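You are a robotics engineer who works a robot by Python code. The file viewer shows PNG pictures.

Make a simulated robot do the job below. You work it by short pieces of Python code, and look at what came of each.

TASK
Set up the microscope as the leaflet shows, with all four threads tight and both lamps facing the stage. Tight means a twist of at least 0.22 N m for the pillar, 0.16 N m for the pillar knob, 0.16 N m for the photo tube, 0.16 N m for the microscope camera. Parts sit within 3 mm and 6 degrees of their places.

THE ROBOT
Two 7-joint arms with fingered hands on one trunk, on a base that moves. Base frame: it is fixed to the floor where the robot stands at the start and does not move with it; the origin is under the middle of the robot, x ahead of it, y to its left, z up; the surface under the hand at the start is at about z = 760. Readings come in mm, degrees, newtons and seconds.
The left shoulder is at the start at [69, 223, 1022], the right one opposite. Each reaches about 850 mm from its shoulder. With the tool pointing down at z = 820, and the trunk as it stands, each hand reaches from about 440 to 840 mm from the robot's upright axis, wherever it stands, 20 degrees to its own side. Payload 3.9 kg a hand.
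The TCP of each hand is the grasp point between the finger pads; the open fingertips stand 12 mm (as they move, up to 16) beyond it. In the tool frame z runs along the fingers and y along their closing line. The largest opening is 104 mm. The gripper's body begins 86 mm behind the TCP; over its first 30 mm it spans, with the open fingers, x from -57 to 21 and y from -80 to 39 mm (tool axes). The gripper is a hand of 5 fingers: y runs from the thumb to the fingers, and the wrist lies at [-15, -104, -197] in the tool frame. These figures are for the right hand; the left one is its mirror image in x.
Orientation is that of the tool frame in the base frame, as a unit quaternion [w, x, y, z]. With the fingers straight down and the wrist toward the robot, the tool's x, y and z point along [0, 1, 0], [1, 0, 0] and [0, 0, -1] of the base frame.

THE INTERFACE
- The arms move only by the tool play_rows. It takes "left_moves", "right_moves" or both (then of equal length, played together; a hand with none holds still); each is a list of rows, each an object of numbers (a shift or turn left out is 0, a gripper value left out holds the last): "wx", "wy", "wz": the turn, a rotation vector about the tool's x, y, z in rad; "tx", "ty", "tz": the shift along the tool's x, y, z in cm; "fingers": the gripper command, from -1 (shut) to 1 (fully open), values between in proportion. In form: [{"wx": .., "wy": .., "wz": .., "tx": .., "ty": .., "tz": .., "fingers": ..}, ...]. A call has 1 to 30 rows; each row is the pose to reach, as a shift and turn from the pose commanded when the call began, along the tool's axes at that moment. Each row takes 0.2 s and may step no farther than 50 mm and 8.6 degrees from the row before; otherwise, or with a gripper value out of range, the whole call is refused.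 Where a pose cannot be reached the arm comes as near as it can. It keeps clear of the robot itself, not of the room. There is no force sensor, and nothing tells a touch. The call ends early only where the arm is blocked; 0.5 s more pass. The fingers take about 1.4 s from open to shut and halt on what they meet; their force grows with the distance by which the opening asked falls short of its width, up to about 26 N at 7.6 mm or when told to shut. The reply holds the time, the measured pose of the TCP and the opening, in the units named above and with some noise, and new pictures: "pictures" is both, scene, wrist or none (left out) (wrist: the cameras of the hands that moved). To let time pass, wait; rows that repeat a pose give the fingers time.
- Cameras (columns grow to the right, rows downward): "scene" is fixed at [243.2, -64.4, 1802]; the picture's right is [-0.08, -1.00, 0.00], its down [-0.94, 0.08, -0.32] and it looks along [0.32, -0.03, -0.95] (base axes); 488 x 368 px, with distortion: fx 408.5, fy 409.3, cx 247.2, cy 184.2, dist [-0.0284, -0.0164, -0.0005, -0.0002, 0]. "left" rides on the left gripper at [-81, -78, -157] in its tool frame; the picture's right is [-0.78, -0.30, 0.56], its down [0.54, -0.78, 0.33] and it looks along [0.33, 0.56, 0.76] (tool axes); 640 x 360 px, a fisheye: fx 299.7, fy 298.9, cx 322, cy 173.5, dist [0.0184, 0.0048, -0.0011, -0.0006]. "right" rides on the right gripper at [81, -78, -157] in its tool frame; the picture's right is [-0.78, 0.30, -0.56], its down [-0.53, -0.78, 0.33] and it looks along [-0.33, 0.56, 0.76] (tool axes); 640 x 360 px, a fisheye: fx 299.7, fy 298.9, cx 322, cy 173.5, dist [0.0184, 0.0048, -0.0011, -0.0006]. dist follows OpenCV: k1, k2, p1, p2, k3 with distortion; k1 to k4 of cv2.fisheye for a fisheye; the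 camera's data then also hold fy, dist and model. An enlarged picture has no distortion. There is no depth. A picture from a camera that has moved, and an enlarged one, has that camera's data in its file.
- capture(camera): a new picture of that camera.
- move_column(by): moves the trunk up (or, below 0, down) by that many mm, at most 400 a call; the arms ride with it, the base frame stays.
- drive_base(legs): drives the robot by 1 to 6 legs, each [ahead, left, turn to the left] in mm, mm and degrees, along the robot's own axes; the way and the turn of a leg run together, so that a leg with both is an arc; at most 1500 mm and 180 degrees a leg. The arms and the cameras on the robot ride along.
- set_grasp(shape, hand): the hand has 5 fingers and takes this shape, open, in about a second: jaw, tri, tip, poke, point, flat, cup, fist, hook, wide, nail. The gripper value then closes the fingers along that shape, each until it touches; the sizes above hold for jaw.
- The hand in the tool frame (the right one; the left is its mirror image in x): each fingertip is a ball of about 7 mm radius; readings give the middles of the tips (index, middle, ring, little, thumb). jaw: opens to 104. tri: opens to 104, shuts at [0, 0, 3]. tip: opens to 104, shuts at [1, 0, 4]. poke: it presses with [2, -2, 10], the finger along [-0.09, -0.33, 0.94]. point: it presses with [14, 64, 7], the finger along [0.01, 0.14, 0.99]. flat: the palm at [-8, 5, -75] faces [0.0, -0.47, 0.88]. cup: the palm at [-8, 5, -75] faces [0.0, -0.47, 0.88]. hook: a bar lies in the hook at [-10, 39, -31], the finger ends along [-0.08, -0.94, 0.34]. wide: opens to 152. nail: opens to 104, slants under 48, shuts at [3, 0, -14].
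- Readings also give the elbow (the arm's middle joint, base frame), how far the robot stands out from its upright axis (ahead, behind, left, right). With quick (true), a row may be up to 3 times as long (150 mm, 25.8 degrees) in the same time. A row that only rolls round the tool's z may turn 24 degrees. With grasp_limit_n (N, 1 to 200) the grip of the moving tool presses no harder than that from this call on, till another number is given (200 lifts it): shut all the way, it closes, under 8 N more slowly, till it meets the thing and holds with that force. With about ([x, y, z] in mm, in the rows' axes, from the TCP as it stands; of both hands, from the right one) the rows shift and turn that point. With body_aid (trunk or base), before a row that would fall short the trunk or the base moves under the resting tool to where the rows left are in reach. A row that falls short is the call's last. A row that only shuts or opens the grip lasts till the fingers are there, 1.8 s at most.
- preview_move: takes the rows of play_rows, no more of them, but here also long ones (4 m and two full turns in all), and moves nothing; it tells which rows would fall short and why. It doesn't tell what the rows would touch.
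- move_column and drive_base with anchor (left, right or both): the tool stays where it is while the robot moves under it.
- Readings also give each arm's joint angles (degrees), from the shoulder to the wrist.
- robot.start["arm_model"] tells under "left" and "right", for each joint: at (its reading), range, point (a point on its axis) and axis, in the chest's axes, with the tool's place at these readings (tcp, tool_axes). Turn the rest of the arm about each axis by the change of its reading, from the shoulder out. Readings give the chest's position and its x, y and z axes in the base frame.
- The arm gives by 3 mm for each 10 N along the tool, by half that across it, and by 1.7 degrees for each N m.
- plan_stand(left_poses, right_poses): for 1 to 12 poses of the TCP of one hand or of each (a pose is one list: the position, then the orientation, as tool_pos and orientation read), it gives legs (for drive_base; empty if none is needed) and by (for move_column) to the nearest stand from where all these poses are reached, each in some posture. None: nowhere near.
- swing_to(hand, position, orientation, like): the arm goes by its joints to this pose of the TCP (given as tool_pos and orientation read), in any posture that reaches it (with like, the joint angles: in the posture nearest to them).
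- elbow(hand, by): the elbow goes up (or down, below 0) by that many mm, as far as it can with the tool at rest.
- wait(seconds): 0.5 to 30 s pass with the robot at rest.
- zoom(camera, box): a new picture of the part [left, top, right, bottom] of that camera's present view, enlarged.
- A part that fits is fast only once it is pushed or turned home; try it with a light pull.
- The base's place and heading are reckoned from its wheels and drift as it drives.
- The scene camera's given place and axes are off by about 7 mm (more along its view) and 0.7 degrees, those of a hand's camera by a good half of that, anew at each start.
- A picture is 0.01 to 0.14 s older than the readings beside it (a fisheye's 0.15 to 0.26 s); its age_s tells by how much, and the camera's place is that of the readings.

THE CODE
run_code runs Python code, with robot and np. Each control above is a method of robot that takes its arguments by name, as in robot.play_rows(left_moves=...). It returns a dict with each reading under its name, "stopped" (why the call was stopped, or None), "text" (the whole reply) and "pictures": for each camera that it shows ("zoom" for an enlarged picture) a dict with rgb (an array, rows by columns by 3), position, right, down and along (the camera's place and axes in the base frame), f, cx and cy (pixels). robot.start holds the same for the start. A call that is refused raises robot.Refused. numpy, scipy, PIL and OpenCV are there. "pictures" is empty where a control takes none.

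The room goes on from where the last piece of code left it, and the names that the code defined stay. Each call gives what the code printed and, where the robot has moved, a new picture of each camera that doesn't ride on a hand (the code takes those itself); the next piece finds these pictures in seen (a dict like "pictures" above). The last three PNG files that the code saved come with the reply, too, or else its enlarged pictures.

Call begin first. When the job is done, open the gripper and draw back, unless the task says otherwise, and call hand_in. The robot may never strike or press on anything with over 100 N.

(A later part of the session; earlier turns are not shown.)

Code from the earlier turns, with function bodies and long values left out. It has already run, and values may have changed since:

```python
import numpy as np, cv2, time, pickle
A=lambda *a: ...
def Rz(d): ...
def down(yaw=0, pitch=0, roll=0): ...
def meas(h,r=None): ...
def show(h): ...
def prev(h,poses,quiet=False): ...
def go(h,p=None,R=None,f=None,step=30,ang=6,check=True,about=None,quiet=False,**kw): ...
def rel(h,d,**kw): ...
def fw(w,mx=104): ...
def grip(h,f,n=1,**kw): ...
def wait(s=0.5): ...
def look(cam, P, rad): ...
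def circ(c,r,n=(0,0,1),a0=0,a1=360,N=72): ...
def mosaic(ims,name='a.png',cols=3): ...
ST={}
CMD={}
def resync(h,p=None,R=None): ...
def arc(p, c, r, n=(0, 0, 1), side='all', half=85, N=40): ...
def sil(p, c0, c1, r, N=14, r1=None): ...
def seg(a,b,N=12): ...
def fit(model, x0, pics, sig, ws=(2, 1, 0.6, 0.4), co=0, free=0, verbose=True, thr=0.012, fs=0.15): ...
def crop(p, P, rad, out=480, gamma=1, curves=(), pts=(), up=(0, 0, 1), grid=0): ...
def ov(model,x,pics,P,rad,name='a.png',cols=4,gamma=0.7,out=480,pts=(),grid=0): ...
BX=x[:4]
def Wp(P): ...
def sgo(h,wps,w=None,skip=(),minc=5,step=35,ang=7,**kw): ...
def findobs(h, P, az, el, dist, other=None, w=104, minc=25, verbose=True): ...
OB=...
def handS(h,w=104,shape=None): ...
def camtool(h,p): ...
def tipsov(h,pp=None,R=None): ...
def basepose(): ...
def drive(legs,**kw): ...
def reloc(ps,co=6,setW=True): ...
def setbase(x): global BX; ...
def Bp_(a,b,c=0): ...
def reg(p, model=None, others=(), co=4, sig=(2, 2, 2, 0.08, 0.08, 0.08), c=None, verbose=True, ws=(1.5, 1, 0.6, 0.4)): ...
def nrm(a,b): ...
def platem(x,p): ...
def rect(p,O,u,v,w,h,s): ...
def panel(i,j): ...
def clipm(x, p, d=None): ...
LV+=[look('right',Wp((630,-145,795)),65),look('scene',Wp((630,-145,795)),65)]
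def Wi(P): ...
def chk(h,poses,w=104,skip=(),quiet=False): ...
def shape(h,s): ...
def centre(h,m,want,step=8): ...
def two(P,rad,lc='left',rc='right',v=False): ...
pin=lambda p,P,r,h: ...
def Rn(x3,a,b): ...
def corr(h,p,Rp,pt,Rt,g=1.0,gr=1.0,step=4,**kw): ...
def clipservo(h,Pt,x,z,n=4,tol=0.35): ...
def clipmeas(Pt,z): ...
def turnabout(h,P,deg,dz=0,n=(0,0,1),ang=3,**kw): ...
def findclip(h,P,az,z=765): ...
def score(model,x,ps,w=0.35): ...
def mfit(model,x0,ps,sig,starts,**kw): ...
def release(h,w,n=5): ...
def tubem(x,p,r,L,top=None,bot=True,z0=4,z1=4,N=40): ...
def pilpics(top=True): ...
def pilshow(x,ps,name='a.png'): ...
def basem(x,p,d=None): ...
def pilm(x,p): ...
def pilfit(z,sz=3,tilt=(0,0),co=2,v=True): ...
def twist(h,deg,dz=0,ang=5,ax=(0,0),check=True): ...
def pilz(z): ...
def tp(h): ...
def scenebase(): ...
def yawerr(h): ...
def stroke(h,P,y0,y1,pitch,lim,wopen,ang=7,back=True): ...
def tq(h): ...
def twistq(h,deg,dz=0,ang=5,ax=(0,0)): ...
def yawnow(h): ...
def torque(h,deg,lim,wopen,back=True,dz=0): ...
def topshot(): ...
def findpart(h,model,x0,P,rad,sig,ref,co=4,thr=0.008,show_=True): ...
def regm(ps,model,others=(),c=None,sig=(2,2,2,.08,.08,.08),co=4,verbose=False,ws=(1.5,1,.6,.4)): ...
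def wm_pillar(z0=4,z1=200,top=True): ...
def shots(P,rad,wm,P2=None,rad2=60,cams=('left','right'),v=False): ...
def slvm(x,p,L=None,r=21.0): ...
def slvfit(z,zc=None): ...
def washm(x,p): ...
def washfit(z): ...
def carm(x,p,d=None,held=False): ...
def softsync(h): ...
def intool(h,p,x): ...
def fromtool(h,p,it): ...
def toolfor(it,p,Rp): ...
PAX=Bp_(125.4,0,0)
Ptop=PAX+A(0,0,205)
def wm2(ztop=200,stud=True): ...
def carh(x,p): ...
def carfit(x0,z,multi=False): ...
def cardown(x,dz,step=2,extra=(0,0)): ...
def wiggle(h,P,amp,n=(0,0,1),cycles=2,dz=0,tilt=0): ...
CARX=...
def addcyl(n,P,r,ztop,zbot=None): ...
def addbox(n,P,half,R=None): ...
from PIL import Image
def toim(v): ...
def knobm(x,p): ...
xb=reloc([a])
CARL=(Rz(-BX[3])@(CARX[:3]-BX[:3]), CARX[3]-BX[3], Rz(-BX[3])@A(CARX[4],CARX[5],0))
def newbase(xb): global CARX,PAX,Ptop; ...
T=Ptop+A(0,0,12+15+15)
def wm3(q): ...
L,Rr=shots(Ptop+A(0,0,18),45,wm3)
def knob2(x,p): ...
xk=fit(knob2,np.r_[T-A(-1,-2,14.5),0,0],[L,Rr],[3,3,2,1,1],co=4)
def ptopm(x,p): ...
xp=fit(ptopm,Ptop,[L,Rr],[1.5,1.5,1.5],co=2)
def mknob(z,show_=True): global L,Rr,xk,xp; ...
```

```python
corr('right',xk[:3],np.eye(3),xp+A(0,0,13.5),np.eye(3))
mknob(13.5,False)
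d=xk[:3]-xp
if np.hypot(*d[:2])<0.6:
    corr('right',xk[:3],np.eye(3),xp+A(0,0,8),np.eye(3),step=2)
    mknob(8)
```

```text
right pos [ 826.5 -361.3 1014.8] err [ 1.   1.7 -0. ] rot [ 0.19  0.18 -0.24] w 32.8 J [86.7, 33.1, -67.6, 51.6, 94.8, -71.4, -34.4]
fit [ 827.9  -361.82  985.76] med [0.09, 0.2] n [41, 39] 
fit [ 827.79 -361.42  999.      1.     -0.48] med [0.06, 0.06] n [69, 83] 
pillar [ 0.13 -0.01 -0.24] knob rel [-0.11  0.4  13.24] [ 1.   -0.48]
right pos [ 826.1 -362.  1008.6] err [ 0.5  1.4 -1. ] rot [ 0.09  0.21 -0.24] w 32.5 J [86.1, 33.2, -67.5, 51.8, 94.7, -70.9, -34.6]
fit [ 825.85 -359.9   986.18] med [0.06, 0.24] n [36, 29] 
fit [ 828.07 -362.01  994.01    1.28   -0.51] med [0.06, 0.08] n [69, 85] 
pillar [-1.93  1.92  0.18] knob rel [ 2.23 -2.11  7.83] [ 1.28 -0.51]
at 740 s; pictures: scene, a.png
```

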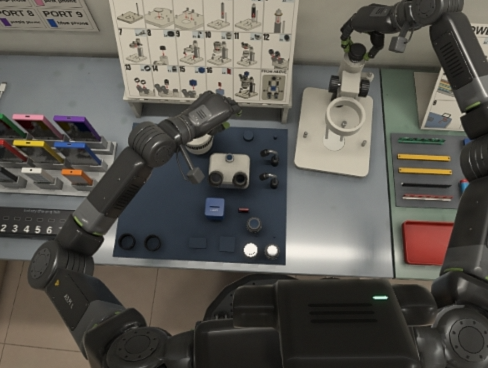

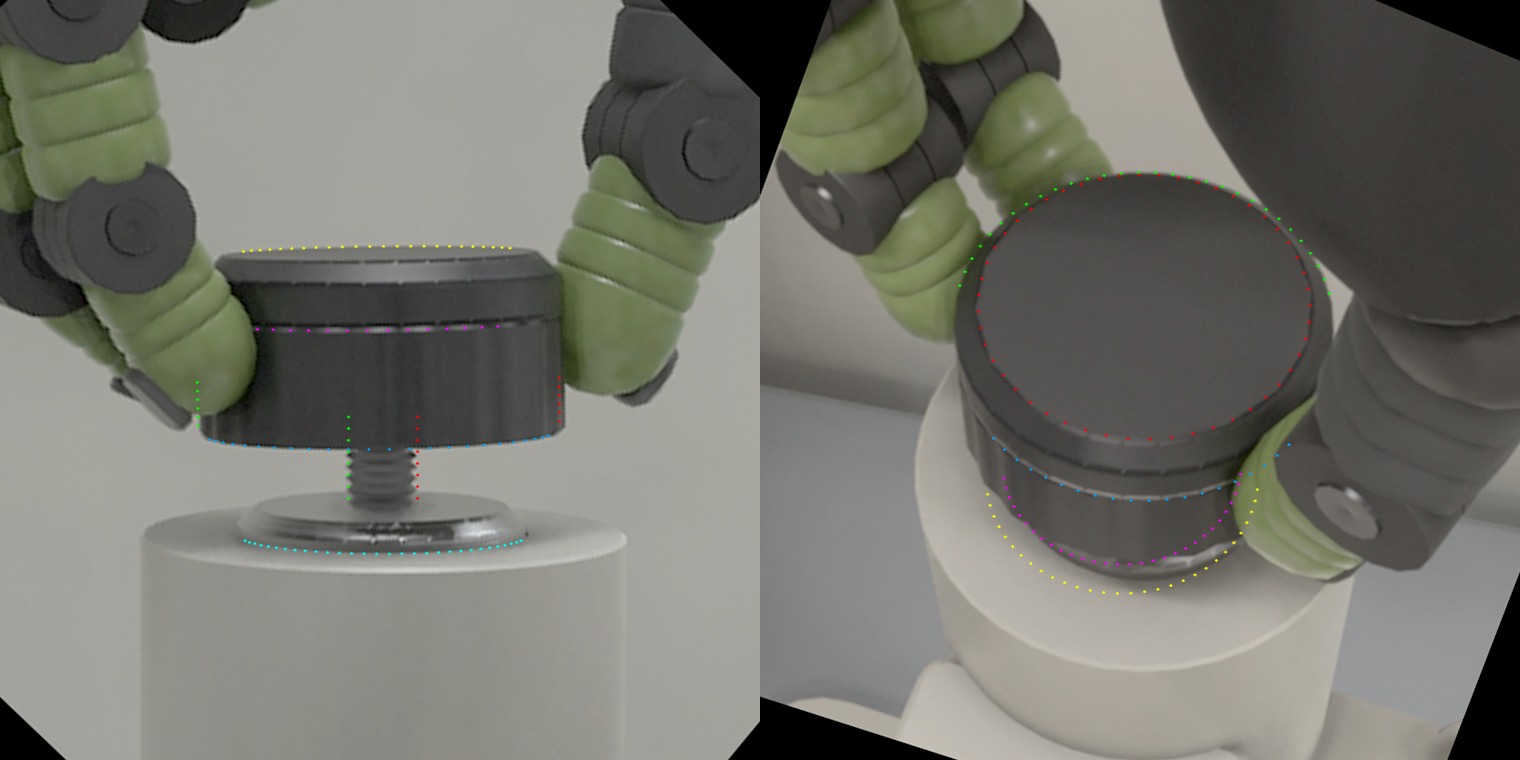

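```python
XP=A(827.9,-361.8,985.8)
def mk(z,show_=True):
    global xk,L,Rr
    L,Rr=shots(Ptop+A(0,0,10),42,wm3)
    xk=fit(knob2,np.r_[XP+A(0,0,z),0,0],[L,Rr],[2,2,2,1,1],co=3,verbose=False)
    print('knob rel',(xk[:3]-XP).round(2),xk[3:].round(2),'cmd z',CMD['right'][0][2].round(2),'meas',meas('right')[0].round(2))
    if show_: ov(lambda x,p:knob2(x,p),xk,[L,Rr],Ptop+A(0,0,10),40,out=640,gamma=0.55)
corr('right',xk[:3],Rn(0,xk[3],xk[4]),XP+A(0,0,6),np.eye(3),gr=0.7,step=2)
mk(6,False)
rel('right',A(0,0,-2),step=2); mk(5,False)
rel('right',A(0,0,-1.5),step=2); mk(5)
```

```text
right pos [ 826.  -363.2 1007.3] err [ 0.8 -0.1 -0.1] rot [-0.12  0.22  0.38] w 32.5 J [85.7, 33.7, -67.6, 53.0, 94.1, -70.2, -34.8]
knob rel [ 0.45 -0.83  5.87] [0.53 0.04] cmd z 1007.35 meas [ 826.  -363.2 1007.3]
right pos [ 825.5 -363.4 1005. ] err [ 0.3 -0.3 -0.4] rot [0.02 0.29 0.23] w 32.5 J [85.5, 33.8, -67.5, 53.4, 94.1, -70.0, -34.6]
knob rel [ 0.1  -0.37  4.  ] [-0.03 -0.06] cmd z 1005.35 meas [ 825.5 -363.4 1005. ]
right pos [ 825.7 -363.5 1004.8] err [ 0.5 -0.4  0.9] rot [-0.12  0.22  0.38] w 32.5 J [85.4, 33.8, -67.5, 53.1, 94.1, -70.0, -34.8]
knob rel [ 0.09 -0.38  4.  ] [ 0.01 -0.11] cmd z 1003.85 meas [ 825.7 -363.6 1004.7]
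at 743 s; pictures: scene, a.png
```

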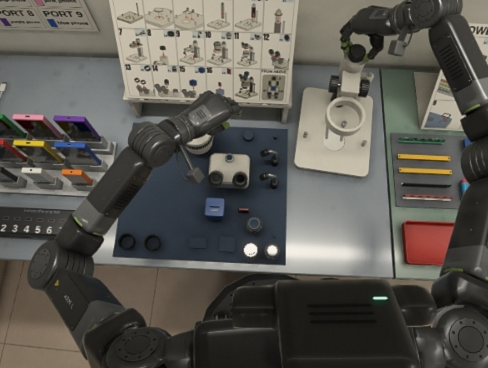

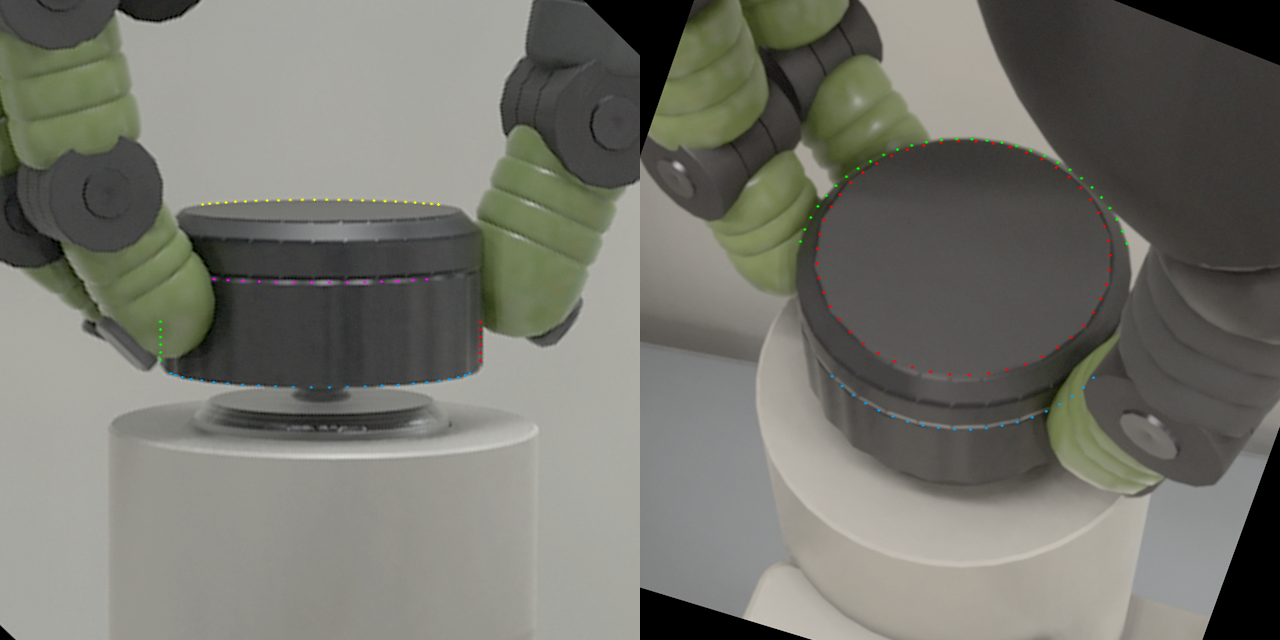

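```python
c,C=CMD['right']
prev('right',[(c,Rz(-a)@C) for a in (30,60,90,100,108)])
rel('right',A(0,0,-0.8))
twistq('right',-50,-0.2,ang=4,ax=(-0.3,0.6)); mk(4,False)
twistq('right',-50,-0.2,ang=4,ax=(-0.3,0.6)); show('right'); mk(4)
```

```text
right pos [ 825.4 -363.4 1004.6] err [ 0.2 -0.3  1.5] rot [-0.05  0.08  0.27] w 32.8 J [85.3, 33.8, -67.5, 53.3, 94.0, -69.9, -34.8]
knob rel [ 0.14 -0.64  3.76] [-0.05  0.  ] cmd z 1002.85 meas [ 825.7 -363.2 1004.5]
right pos [ 826.  -361.6 1003.9] err [0.3 0.6 1.2] rot [ 0.    0.07 -0.23] w 31.9 J [90.3, 23.7, -80.5, 63.7, 47.2, -96.1, 85.5]
knob rel [-0.94 -0.92  3.66] [-0.14  0.07] cmd z 1002.65 meas [ 826.  -361.5 1003.9]
at 750 s; pictures: scene, a.png
```

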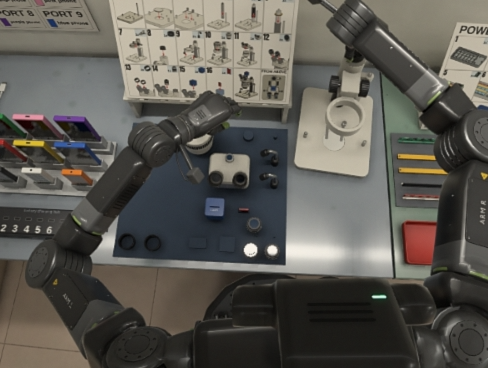

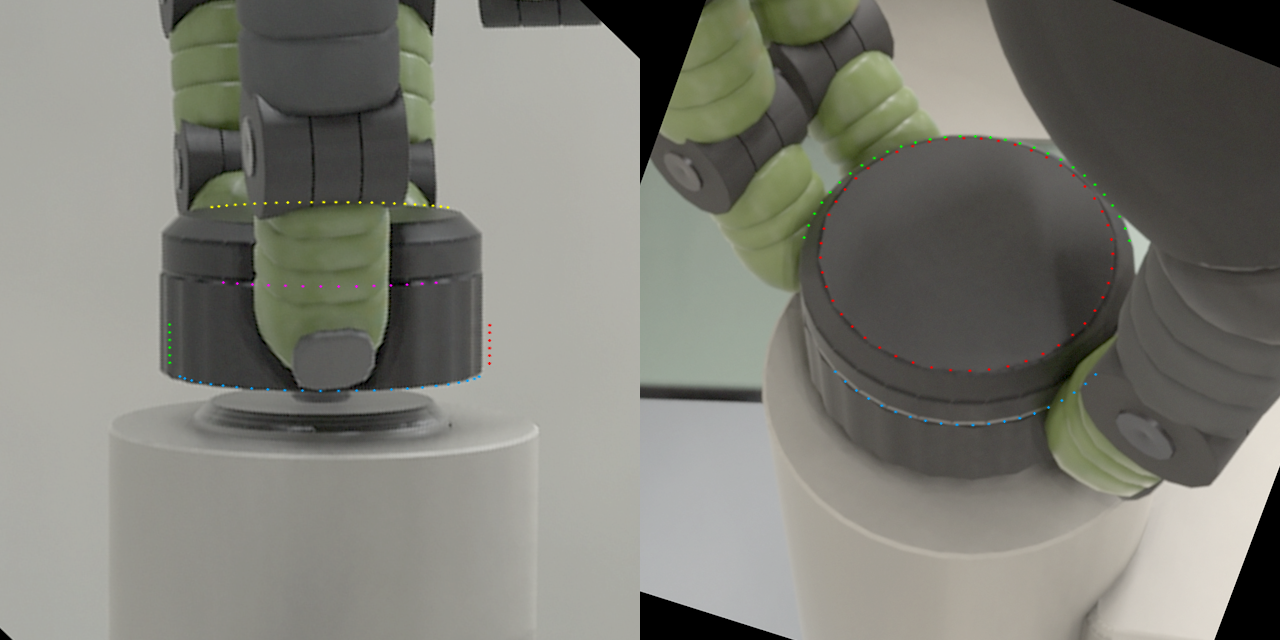

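```python
def kz(z0):
    global L
    L,=shots(Ptop+A(0,0,10),42,wm3,cams=('left',))
    x=fit(lambda x,p:knob2(np.r_[XP[:2]+x[:2],x[2],0,0],p),A(0,0,XP[2]+z0),[L],[0.3,0.3,1],co=1.5,verbose=False); return x[2]-XP[2]
rel('right',A(0,0,1.3),quiet=True)
release('right',52,n=3)
P=A(825.4,-363.2,1004.3)
go('right',P,down(50),ang=8.4,check=False)
z=kz(3.6); print(z)
for k in range(5):
    ye=stroke('right',P,50,-52,1.25,10,52); P=P+A(0,0,-1.25*102/360); z=kz(z-0.35); print(k,'yawerr',ye,'z',round(z,2),ST['r']['right_gripper_width'])
ov(lambda x,p:knob2(x,p),np.r_[XP+A(0,0,z),0,0],[L],Ptop+A(0,0,10),40,out=640,gamma=0.55)
```

```text
right width 51.0
right pos [ 825.2 -362.2 1004.8] err [-0.2  1.   0.5] rot [-0.04 -0.11  0.12] w 51.5 J [84.0, 33.4, -64.6, 53.1, 92.2, -71.0, -34.8]
3.6390930335468283
right width 31.7 tips [[8.9, 23.7, 4.0], [-8.6, 22.5, 3.9], [-24.2, -6.7, -62.1], [-35.4, -8.2, -66.8], [-0.7, -24.9, 3.2]]
right pos [ 825.5 -362.4 1004.3] err [0.1 0.8 0.4] rot [ 0.25 -0.03 -0.08] w 31.7 J [90.7, 23.9, -81.1, 63.7, 47.8, -96.3, 87.7]
right width 51.8
0 yawerr -0.027944255237681154 z 3.28 51.9
right width 31.0 tips [[9.3, 21.9, 4.5], [-9.3, 24.2, 3.5], [-24.8, -7.5, -59.8], [-36.9, -7.3, -65.0], [0.2, -24.4, 2.1]]
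right pos [ 826.6 -363.4 1002.7] err [ 1.2 -0.2 -0.9] rot [-0.03 -0.25 -0.08] w 31.5 J [91.4, 23.9, -82.5, 63.8, 48.6, -96.0, 88.4]
right width 52.4
1 yawerr -0.12293898506870166 z 2.94 52.4
right width 31.4 tips [[8.8, 23.7, 3.1], [-8.7, 23.1, 4.3], [-24.9, -7.1, -62.0], [-36.2, -7.5, -68.3], [0.1, -24.6, 3.3]]
right pos [ 825.6 -362.7 1003.1] err [ 0.2  0.5 -0.1] rot [-0.11 -0.04 -0.19] w 30.3 J [91.9, 23.9, -84.5, 63.6, 50.0, -95.0, 89.0]
right width 51.9
2 yawerr -0.11208669046901795 z 2.55 51.9
right width 34.8 tips [[9.2, 22.7, 3.5], [-8.0, 24.7, 4.3], [-25.4, -7.4, -61.1], [-36.6, -7.1, -67.3], [-0.2, -23.1, 2.4]]
right pos [ 826.9 -361.5 1003.5] err [1.5 1.7 0.6] rot [ 0.15 -0.43  0.03] w 32.0 J [92.3, 24.0, -84.7, 63.7, 50.3, -94.7, 89.0]
right width 51.4
3 yawerr 0.03521134102609758 z 2.16 51.4
right width 32.5 tips [[9.8, 21.0, 4.1], [-9.3, 23.3, 4.6], [-25.1, -7.8, -62.3], [-36.3, -7.3, -67.1], [0.3, -24.6, 3.1]]
right pos [ 827.6 -362.7 1003. ] err [2.2 0.5 0.5] rot [-0.32 -0.11 -0.08] w 31.5 J [92.7, 23.8, -86.4, 63.3, 51.3, -94.0, 89.5]
right width 50.8
4 yawerr -0.09929485750594211 z 1.8 50.8
at 810 s; pictures: scene, a.png
```

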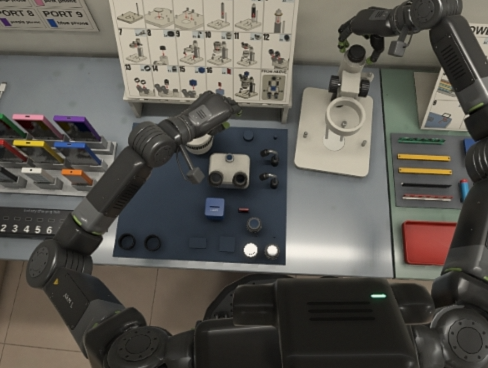

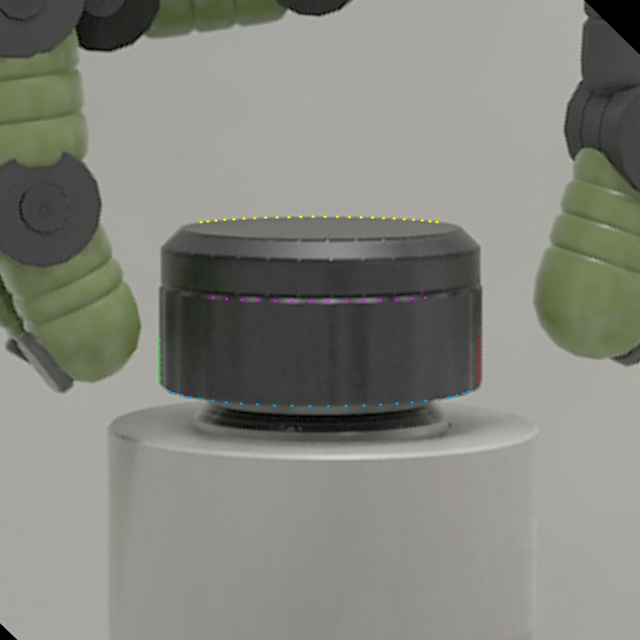

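```python
for k in range(4):
    ye=stroke('right',P,50,-52,1.25,10,52); P=P+A(0,0,-1.25*102/360); z0=z; z=kz(z-0.35); print(k,'yawerr',ye,'z',round(z,2),ST['r']['right_gripper_width'])
    if z0-z<0.22: break
ov(lambda x,p:knob2(x,p),np.r_[XP+A(0,0,z),0,0],[L],Ptop+A(0,0,10),40,out=640,gamma=0.55)
```

```text
right width 32.6 tips [[8.5, 22.7, 3.4], [-8.7, 23.7, 3.2], [-24.7, -7.0, -62.0], [-36.1, -7.6, -66.6], [0.7, -25.3, 2.5]]
right pos [ 826.9 -361.5 1003.2] err [1.5 1.7 1. ] rot [-0.28 -0.58 -0.08] w 31.6 J [94.9, 24.1, -89.4, 64.0, 53.8, -93.2, 90.7]
right width 51.0
0 yawerr -0.14125800251220433 z 1.45 51.0
right width 31.2 tips [[9.7, 21.7, 4.1], [-8.8, 24.4, 4.7], [-25.2, -7.4, -63.0], [-35.8, -7.4, -68.2], [1.1, -25.1, 3.1]]
right pos [ 825.5 -362.1 1001.8] err [ 0.1  1.1 -0. ] rot [ 0.11 -0.32  0.03] w 31.1 J [94.4, 24.0, -89.6, 63.4, 54.0, -92.6, 90.6]
right width 51.7
1 yawerr 0.03414823398812056 z 1.11 51.9
right width 32.0 tips [[9.0, 22.9, 4.3], [-9.1, 22.9, 3.6], [-24.8, -6.6, -60.9], [-35.1, -6.4, -66.6], [-0.5, -25.8, 2.8]]
right pos [ 826.9 -361.9 1001.1] err [ 1.5  1.3 -0.4] rot [ 0.29 -0.14 -0.08] w 33.4 J [95.5, 24.0, -91.7, 63.4, 55.9, -91.8, 91.1]
right width 51.0
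2 yawerr -0.12353409413360952 z 0.69 51.0
right width 32.4 tips [[9.1, 22.0, 3.6], [-9.1, 23.7, 3.9], [-24.4, -6.7, -61.0], [-35.8, -7.9, -66.9], [-0.3, -25.6, 3.2]]
right pos [ 826.6 -362.3 1000.2] err [ 1.2  0.9 -0.9] rot [ 0.   -0.36  0.17] w 32.4 J [97.4, 24.2, -93.9, 64.1, 57.7, -91.3, 91.9]
right width 51.7
3 yawerr 0.08885807559317681 z 0.4 51.7
at 854 s; pictures: scene, a.png
```

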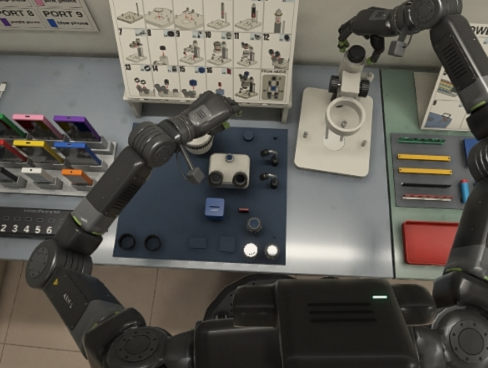

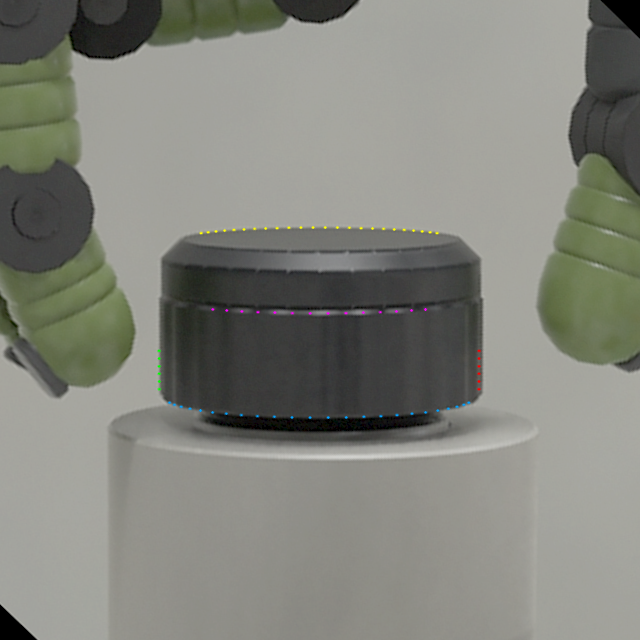

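```python
grip('right',-1,n=2,grasp_limit_n=12); tq('right')
for k in range(7):
    twistq('right',-15,-0.05,ang=5); a,b=tq('right')
    t=A(ST['r']['right_fingertips']); dx=(t[0,0]+t[1,0])/2-t[4,0]; print('     shear',round(dx,1))
    if abs(dx)>3.5: break
z=kz(z-0.2); print(z)
```

```text
right width 33.9 tips [[8.0, 21.6, 4.5], [-9.2, 23.4, 4.0], [-23.9, -7.4, -59.3], [-35.8, -8.4, -66.1], [0.4, -23.3, 2.4]]
   yaw 50.0 lag cam -0.20 read 0.01 tips [ 8.  21.6  4.5] [-9.2 23.4  4. ] [  0.4 -23.3   2.4]
   yaw 35.0 lag cam 0.17 read 0.23 tips [ 8.  21.6  4.5] [-7.1 23.8  3.8] [ -0.2 -23.7   2.4]
     shear 0.7
   yaw 20.0 lag cam 0.04 read 0.11 tips [ 9.6 22.9  3.8] [-7.1 23.8  3.8] [  0.6 -23.3   2.8]
     shear 0.6
   yaw 5.0 lag cam 0.25 read 0.11 tips [ 9.3 22.5  3.9] [-7.1 23.8  3.8] [  0.4 -24.3   2.7]
     shear 0.7
   yaw -10.0 lag cam 0.79 read 0.76 tips [ 9.3 22.5  3.9] [-7.1 23.8  3.8] [ -0.8 -24.5   2. ]
     shear 1.9
   yaw -25.0 lag cam 0.43 read 0.50 tips [ 9.3 22.5  3.9] [-8.5 24.   4.2] [  0.7 -24.3   1.9]
     shear -0.3
   yaw -40.0 lag cam 1.09 read 1.18 tips [ 9.8 21.1  4.4] [-8.7 24.6  4.3] [  5.1 -22.5   3.5]
     shear -4.5
0.12018908850109256
at 862 s; pictures: scene, 1602_zoom.png, 1603_zoom.png
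```

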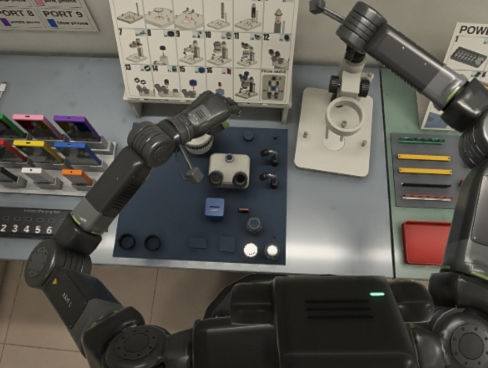

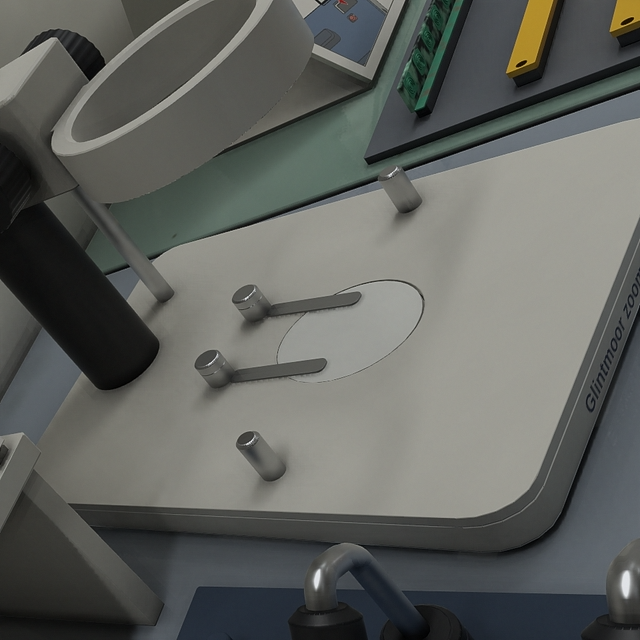

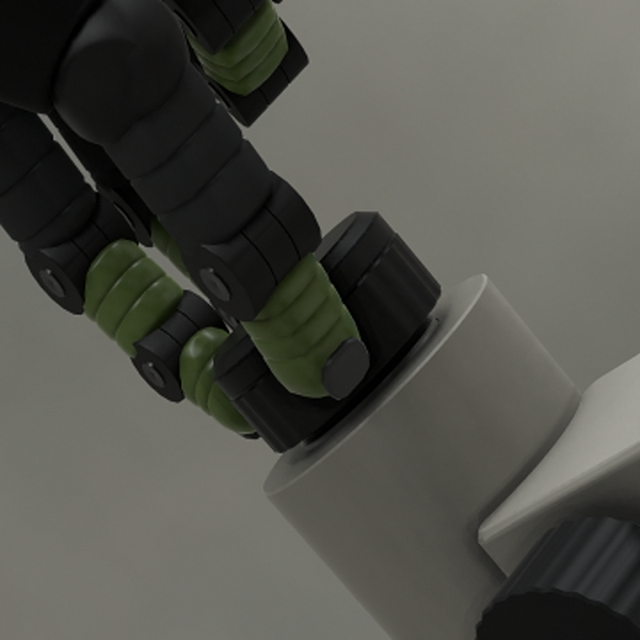

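```python
a=yawnow('right'); release('right',52,n=2); b=yawnow('right'); print(a,b,(a-b).mean()/1.7)
go('right',P+A(0,0,-0.3),down(30),ang=8.4,check=False)
t1=torque('right',-20,200,52)
t2=torque('right',-22,200,52)
z=kz(0.1); print(z)
```

```text
right width 52.7
[1.1028 1.1828] [-0.0464 -0.0493] 0.700390165017233
right pos [ 825.3 -362.  1000.3] err [-0.1  1.2 -0.5] rot [ 0.  -0.   0.1] w 52.3 J [92.2, 39.2, -84.5, 65.6, 89.9, -57.9, -3.8]
right width 28.6 tips [[9.9, 23.5, 4.1], [-9.9, 22.1, 4.0], [-25.3, -6.7, -63.4], [-36.2, -7.3, -68.4], [-0.8, -22.9, 2.9]]
right width 52.0
== twist -20 start [-0.13 -0.16] loaded [1.01 1.03] free [-0.01 -0.1 ] -> 0.63 N m tips [ 8.6 20.9  3.9] [-8.  24.6  4.2] [ -3.1 -22.4   3.1]
right width 29.8 tips [[8.8, 23.3, 4.3], [-8.4, 23.5, 5.0], [-25.0, -7.9, -63.6], [-36.3, -7.0, -68.0], [-0.5, -23.8, 3.4]]
right width 52.0
== twist -22 start [-0.11 -0.1 ] loaded [1.29 1.33] free [-0.06 -0.13] -> 0.83 N m tips [10.4 19.4  3.8] [-8.5 23.4  3.7] [ -2.7 -23.9   2.8]
0.17224966746243808
at 880 s; pictures: scene, 1624_zoom.png, 1625_zoom.png
```

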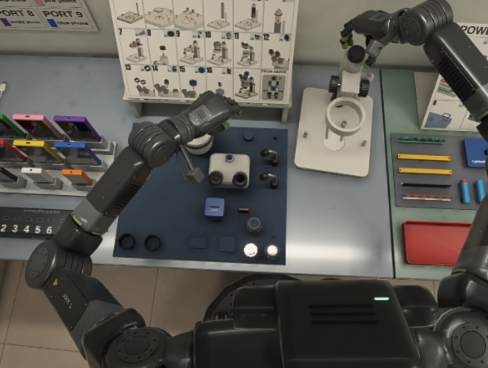

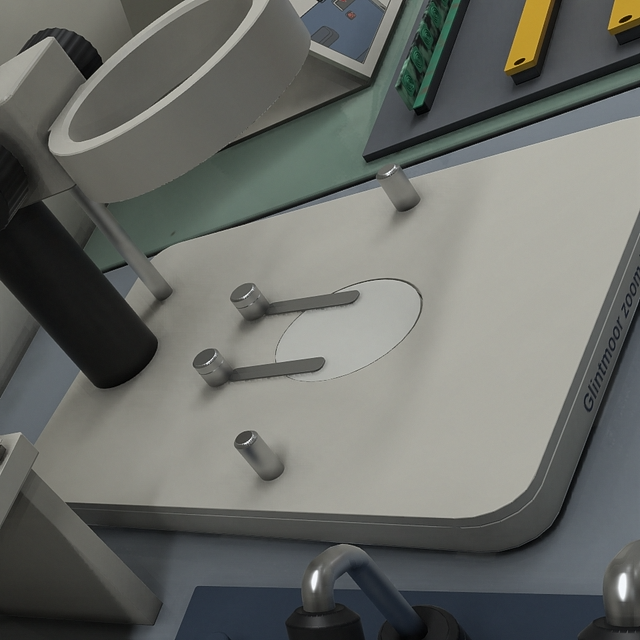

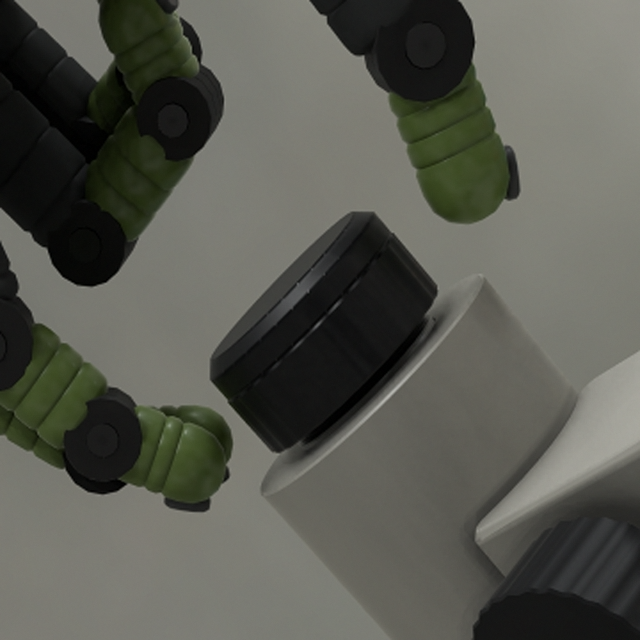

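```python
rel('right',A(0,0,55))
addcyl('pknob',Wi(PAX),20,1006,986)
sgo('right',[(A(720,-330,1075),down(0)),(A(620,-300,1000),down(0))],w=52)
resync('right',A(620,-300,1000),down(0))
print(type(LV),len(LV),[ (p['cam'],p['o'].round()) for p in LV])
for k in ('lamp1','lampn1','lamph1','lamp2','lampn2','lamph2','ring','block','collar'): print(k,OB[k])
```

```text
right pos [ 825.5 -362.4 1055.8] err [ 0.1  0.8 -0. ] rot [ 0.06  0.1  -0.1 ] w 52.0 J [98.2, 38.2, -85.2, 63.6, 92.8, -62.8, -4.0]
clearance (42.7, 'pknob', 10, 0, 9) other arm 200
right pos [ 620.1 -298.9  997.3] err [ 0.1  1.1 -2.7] rot [0.16 0.   0.  ] w 52.0 J [98.5, 51.9, -92.6, 125.8, 58.4, -80.4, 77.7]
right pos [ 619.4 -299.9 1001. ] err [-0.6  0.1  1. ] rot [0.16 0.   0.08] w 52.0 J [98.6, 51.9, -92.4, 125.7, 58.8, -80.5, 77.4]
<class 'list'> 4 [('left', array([ 463.,   50., 1171.])), ('right', array([ 508., -288., 1043.])), ('right', array([ 460., -196., 1002.])), ('scene', array([ 245.,  -61., 1802.]))]
lamp1 ('cyl', np.float64(594.0502774556941), np.float64(-161.42918512489047), 10, 795)
lampn1 ('box', array([ 595.4584, -150.6145,  818.    ]), array([[ 0.9919,  0.1271,  0.    ],
       [-0.1271,  0.9919, -0.    ],
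       [-0.    ,  0.    ,  1.    ]]), array([ 4., 16., 22.]))
lamph1 ('cyl', np.float64(597.6280249904023), np.float64(-132.7661652701418), 14, np.float64(843.6099549380508), np.float64(815.6099549380508))
lamp2 ('cyl', np.float64(658.7787336611336), np.float64(-169.55721630247976), 10, 795)
lampn2 ('box', array([ 659.7664, -158.6246,  818.    ]), array([[ 0.9919,  0.1271,  0.    ],
       [-0.1271,  0.9919, -0.    ],
       [-0.    ,  0.    ,  1.    ]]), array([ 4., 16., 22.]))
lamph2 ('cyl', np.float64(662.0455074823456), np.float64(-141.10331696315131), 14, np.float64(843.644900303974), np.float64(815.644900303974))
ring ('cyl', np.float64(704.310872446466), np.float64(-336.3528150520453), 47, 932, 905)
block ('box', array([ 777.1639, -354.1694,  931.    ]), array([[ 0.9714,  0.2376,  0.    ],
       [-0.2376,  0.9714,  0.    ],
       [ 0.    ,  0.    ,  1.    ]]), array([30., 46., 26.]))
collar ('cyl', np.float64(826.1212087260833), np.float64(-366.14210801858854), 27, 983, 906)
at 884 s; pictures: scene
```

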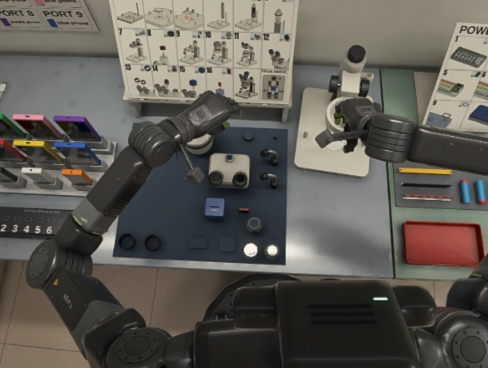

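```python
LP1=Wp(A(594.05,-161.4,765)); LP2=Wp(A(658.8,-169.6,765)); print(LP1,LP2)
po,Ro=findobs('left',(LP1+LP2)/2+A(20,-40,60),-50,28,430,w=24)
sgo('left',[(po,Ro)],w=24)
sgo('right',[(A(560,-230,930),down(0,25))],w=52)
wait(0.5)
Z=[look('left',LP1+A(0,12,42),60),look('left',LP2+A(0,12,42),60),look('right',LP1+A(0,12,42),60),look('right',LP2+A(0,12,42),60)]
mosaic([crop(p,P+A(0,12,42),60,out=640,gamma=0.55) for p,P in zip(Z,[LP1,LP2,LP1,LP2])],cols=2)
```

```text
[ 594.1936 -158.7924  765.    ] [ 659.0025 -166.5134  765.    ]
obs [563.   5. 959.] ((81.8, 'tubes', 40), 233, array([ 15.,  68., -33., 127., 105., -13., -43.]), (110, 30)) 55
clearance (81.8, 'tubes', 40, 4, 5) other arm 206
left pos [560.2   3.6 956.5] err [-2.5 -1.2 -2.7] rot [-0.39 -0.03  0.16] w 23.7 J [13.1, 67.8, -30.9, 127.9, 103.9, -13.5, -42.3]
clearance (52.6, 'ring', 10, 0, 4) other arm 175
right pos [ 559.  -231.1  930.6] err [-1.  -1.1  0.6] rot [ 0.02  0.17 -0.08] w 52.0 J [82.2, 36.1, -109.2, 142.3, 6.6, -103.4, 107.3]
at 889 s; pictures: scene, a.png
```

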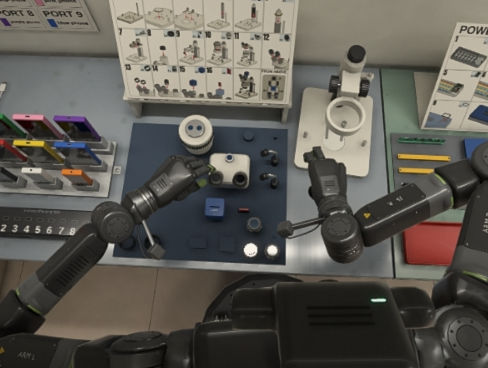

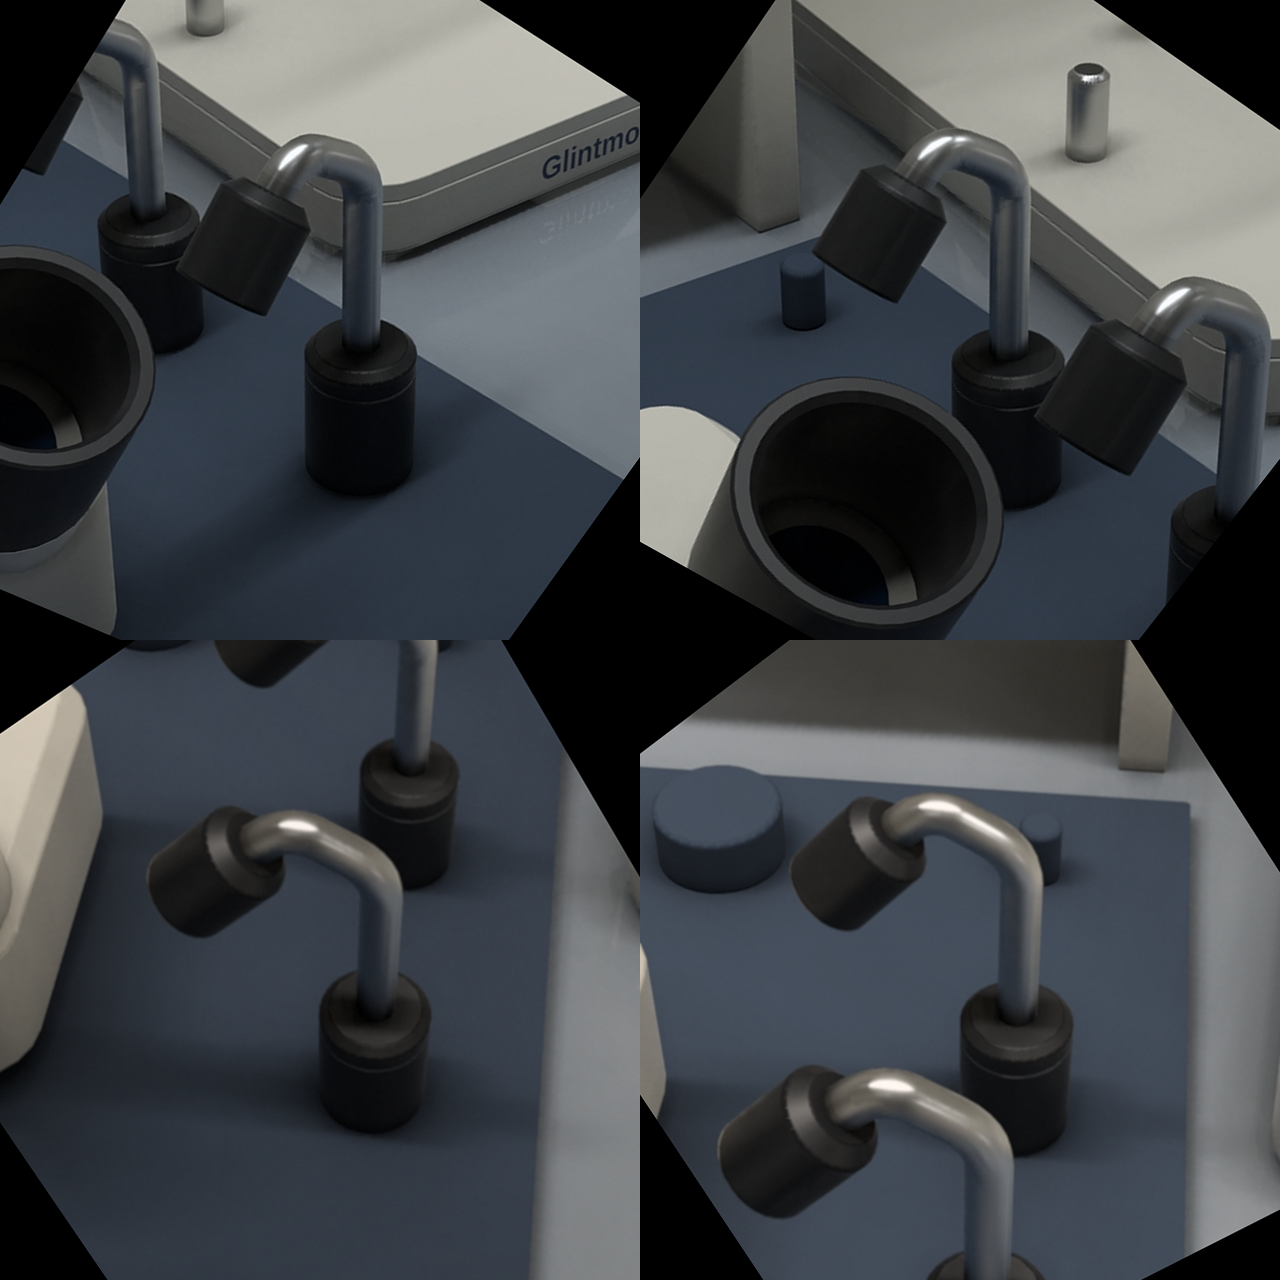

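```python
def lampfull(x,p,s):
    R=Rn(x[3],x[4],x[5]); c=A(x[:3]); n=R[:,2]; u=R[:,0]
    rf,hf,rn,u0,w0,ang,rh,Lh=s
    d=u*np.cos(np.radians(ang))-n*np.sin(np.radians(ang)); h0=c+u*u0+n*w0
    cs=sil(p,c+n*2,c+n*(hf-3),rf,14)+[arc(p,c+n*0.6,rf-0.1,n,'near',75,18)]
    cs+=sil(p,c+n*(hf+8),c+n*62,rn,16)
    cs+=sil(p,h0+d*1,h0+d*(Lh-1.5),rh,10)
    v=p['o']-h0; v/=np.linalg.norm(v)
    e1=np.cross(d,v); e1/=np.linalg.norm(e1); e2=np.cross(e1,d)  # e2 toward camera
    sg=1 if d@v<0 else -1
    th=np.radians(np.linspace(-70,70,14))
    cs.append(h0+d*Lh+(rh-0.3)*(np.outer(np.sin(th),e1)+sg*np.outer(np.cos(th),e2)))
    return cs
LS=A(10.2,28.5,3.5,24,68,50,9.5,16)
ov(lambda x,p:lampfull(np.r_[LP1,83,0,0],p,LS)+lampfull(np.r_[LP2,83,0,0],p,LS),0,[Z[0],Z[2]],LP1+A(0,12,42),60,out=700,gamma=0.55)
```

```text
at 889 s; pictures: a.png
```

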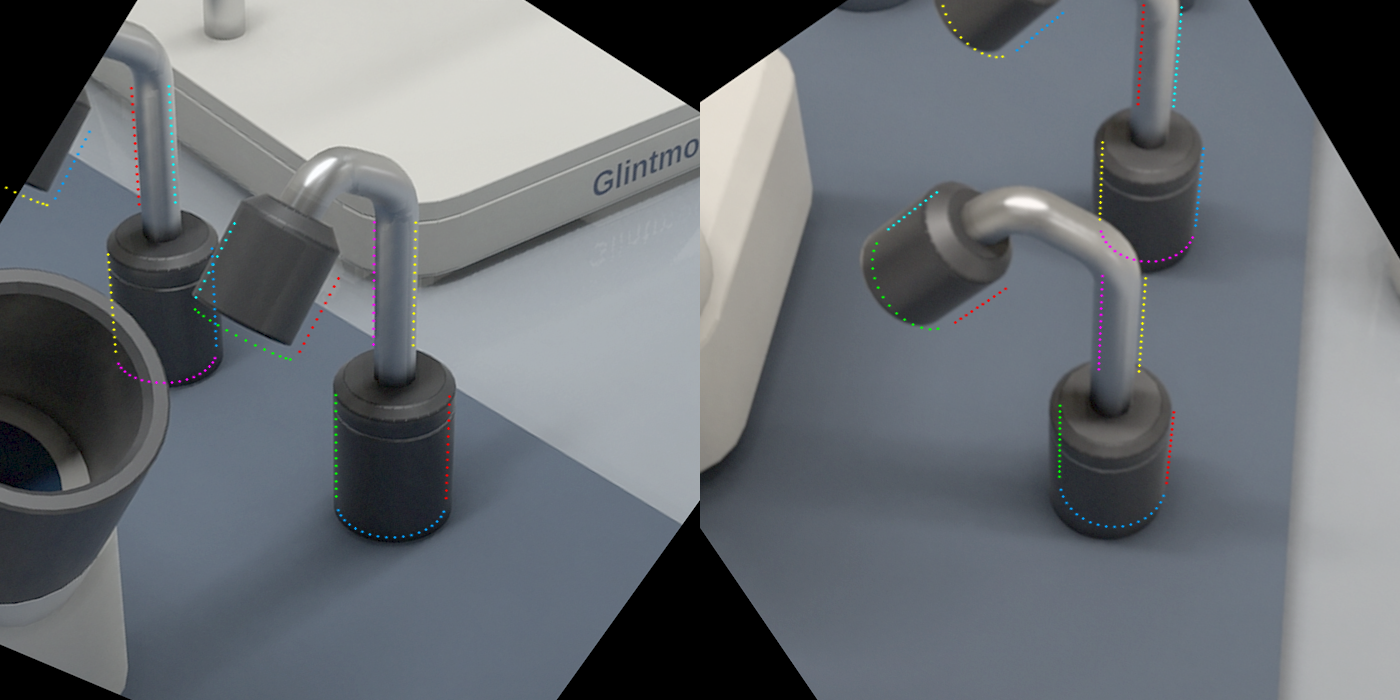

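```python
res=[]
for LP,ps in ((LP1,[Z[0],Z[2]]),(LP2,[Z[1],Z[3]])):
    x0=np.r_[LP+A(-0.7,0.8,-0.5),83,LS+A(0.6,0,0,0,1.5,0,0,0)]
    md=lambda x,p:lampfull(np.r_[x[:4],0,0],p,x[4:])
    x=fit(md,x0,ps,[2,2,2,3,0.6,0.01,0.3,2,2,4,0.6,2],ws=(2,1.4,1,.6,.4),co=2,thr=0.006); res.append(x)
ims=[]
for x,ps,LP in ((res[0],[Z[0],Z[2]],LP1),(res[1],[Z[1],Z[3]],LP2)):
    for p in ps: ims.append(crop(p,LP+A(0,12,42),55,out=640,gamma=0.55,curves=md(x,p)))
mosaic(ims,cols=2)
```

```text
fit [ 592.93 -157.65  764.81   82.97   10.85   28.5     3.71   24.56   71.09   50.03    9.36   15.15] med [0.05, 0.11] n [101, 77] 
fit [ 657.09 -165.48  765.28   79.48   10.79   28.5     3.76   23.76   70.23   51.24    8.93   15.28] med [0.06, 0.06] n [90, 86]
at 889 s; pictures: a.png
```

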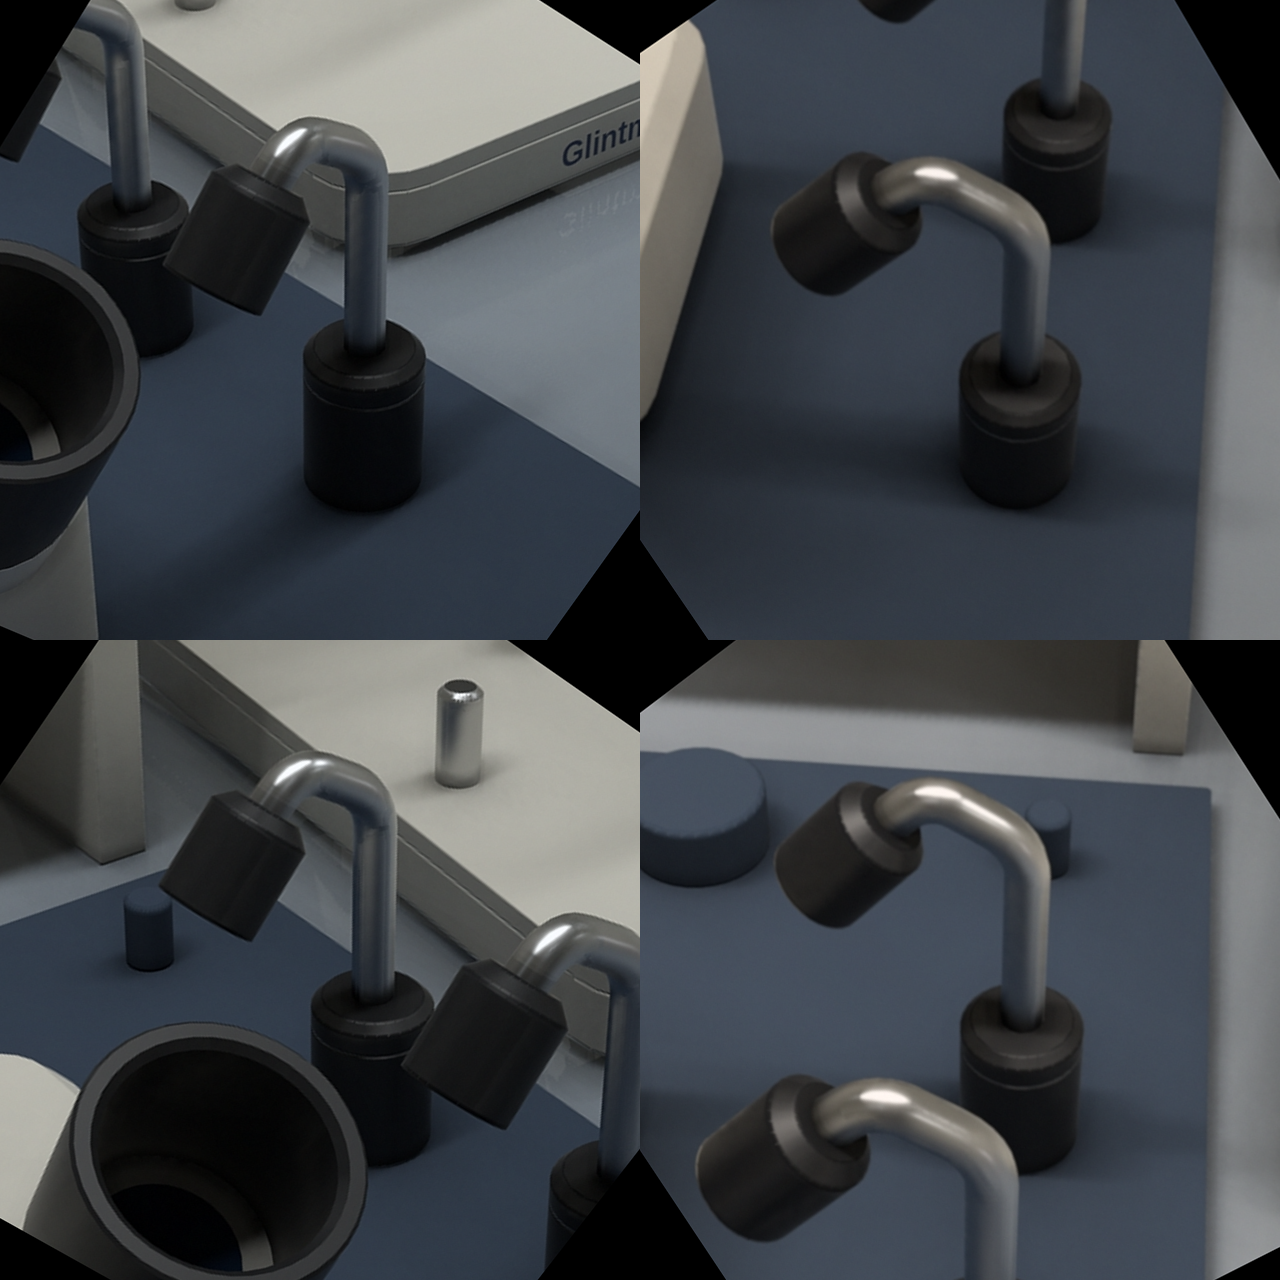

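```python
LS=A(10.85,28.5,3.73,24.2,70.8,50.3,9.2,15.2)
lampm=lambda x,p:lampfull(x,p,LS)
def lampviz(c,R):
    u=R[:,0]; n=R[:,2]; d=u*np.cos(np.radians(50.3))-n*np.sin(np.radians(50.3)); h0=c+u*24.2+n*70.8
    return [circ(c,10.85,n,N=24),circ(c+n*28,10.85,n,N=24),seg(c+n*28,c+n*68),seg(c+n*68,c+n*79+u*13,6),seg(c+n*79+u*13,h0,6),circ(c+n*79+u*13,3.8,R[:,1],N=12),circ(h0,9.2,d,N=24),circ(h0+d*15,9.2,d,N=24)]
po,Ro=findobs('left',A(640,-220,960),-50,3,400,w=24)
sgo('left',[(po,Ro)],w=24)
ims=[]
grip('right',fw(36))
for y in (40,-45):
    sgo('right',[(A(620,-220,950),down(y))],w=36); wait(0.5)
    ct,cR=meas('right'); p=look('left',ct+A(0,0,50),85)
    cs=lampviz(ct-A(0,0,24),Rz(y+90))
    ov(lambda x,p:cs,0,[p],ct+A(0,0,45),85,out=760,gamma=0.5,name='t.png'); ims.append(np.array(Image.open('t.png')))
mosaic(ims,cols=2)
import os; os.remove('t.png')
```

```text
obs [560.  20. 940.] ((64.7, 'tubes', 40), 165, array([  6.,  68., -28., 131.,  68.,  -9., -28.]), (50, -90)) 47
clearance (64.7, 'tubes', 40, 2, 3) other arm 165
left pos [558.7  19.8 938.7] err [-1.2 -0.4 -1.8] rot [-0.02 -0.1   0.16] w 23.7 J [6.0, 69.5, -29.7, 131.5, 65.0, -7.1, -24.7]
right width 35.5 tips [[9.0, 24.0, 3.6], [-8.9, 24.9, 3.8], [-25.1, -6.7, -55.6], [-36.5, -7.6, -61.9], [-0.5, -25.5, 2.9]]
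clearance (76.3, 'ring', 36, 5, 7) other arm 173
right pos [ 619.2 -220.5  950.5] err [-0.8 -0.5  0.5] rot [-0.16  0.2  -0.16] w 36.5 J [104.5, 44.5, -110.6, 117.6, 66.6, -46.1, 45.0]
clearance (57.4, 'ring', 13, 11, 13) other arm 141
right pos [ 620.  -219.2  948.5] err [ 0.   0.8 -1.5] rot [-0.06 -0.15  0.28] w 36.5 J [97.9, 21.4, -101.3, 109.9, 64.7, -105.0, 132.2]
at 898 s; pictures: scene, a.png
```

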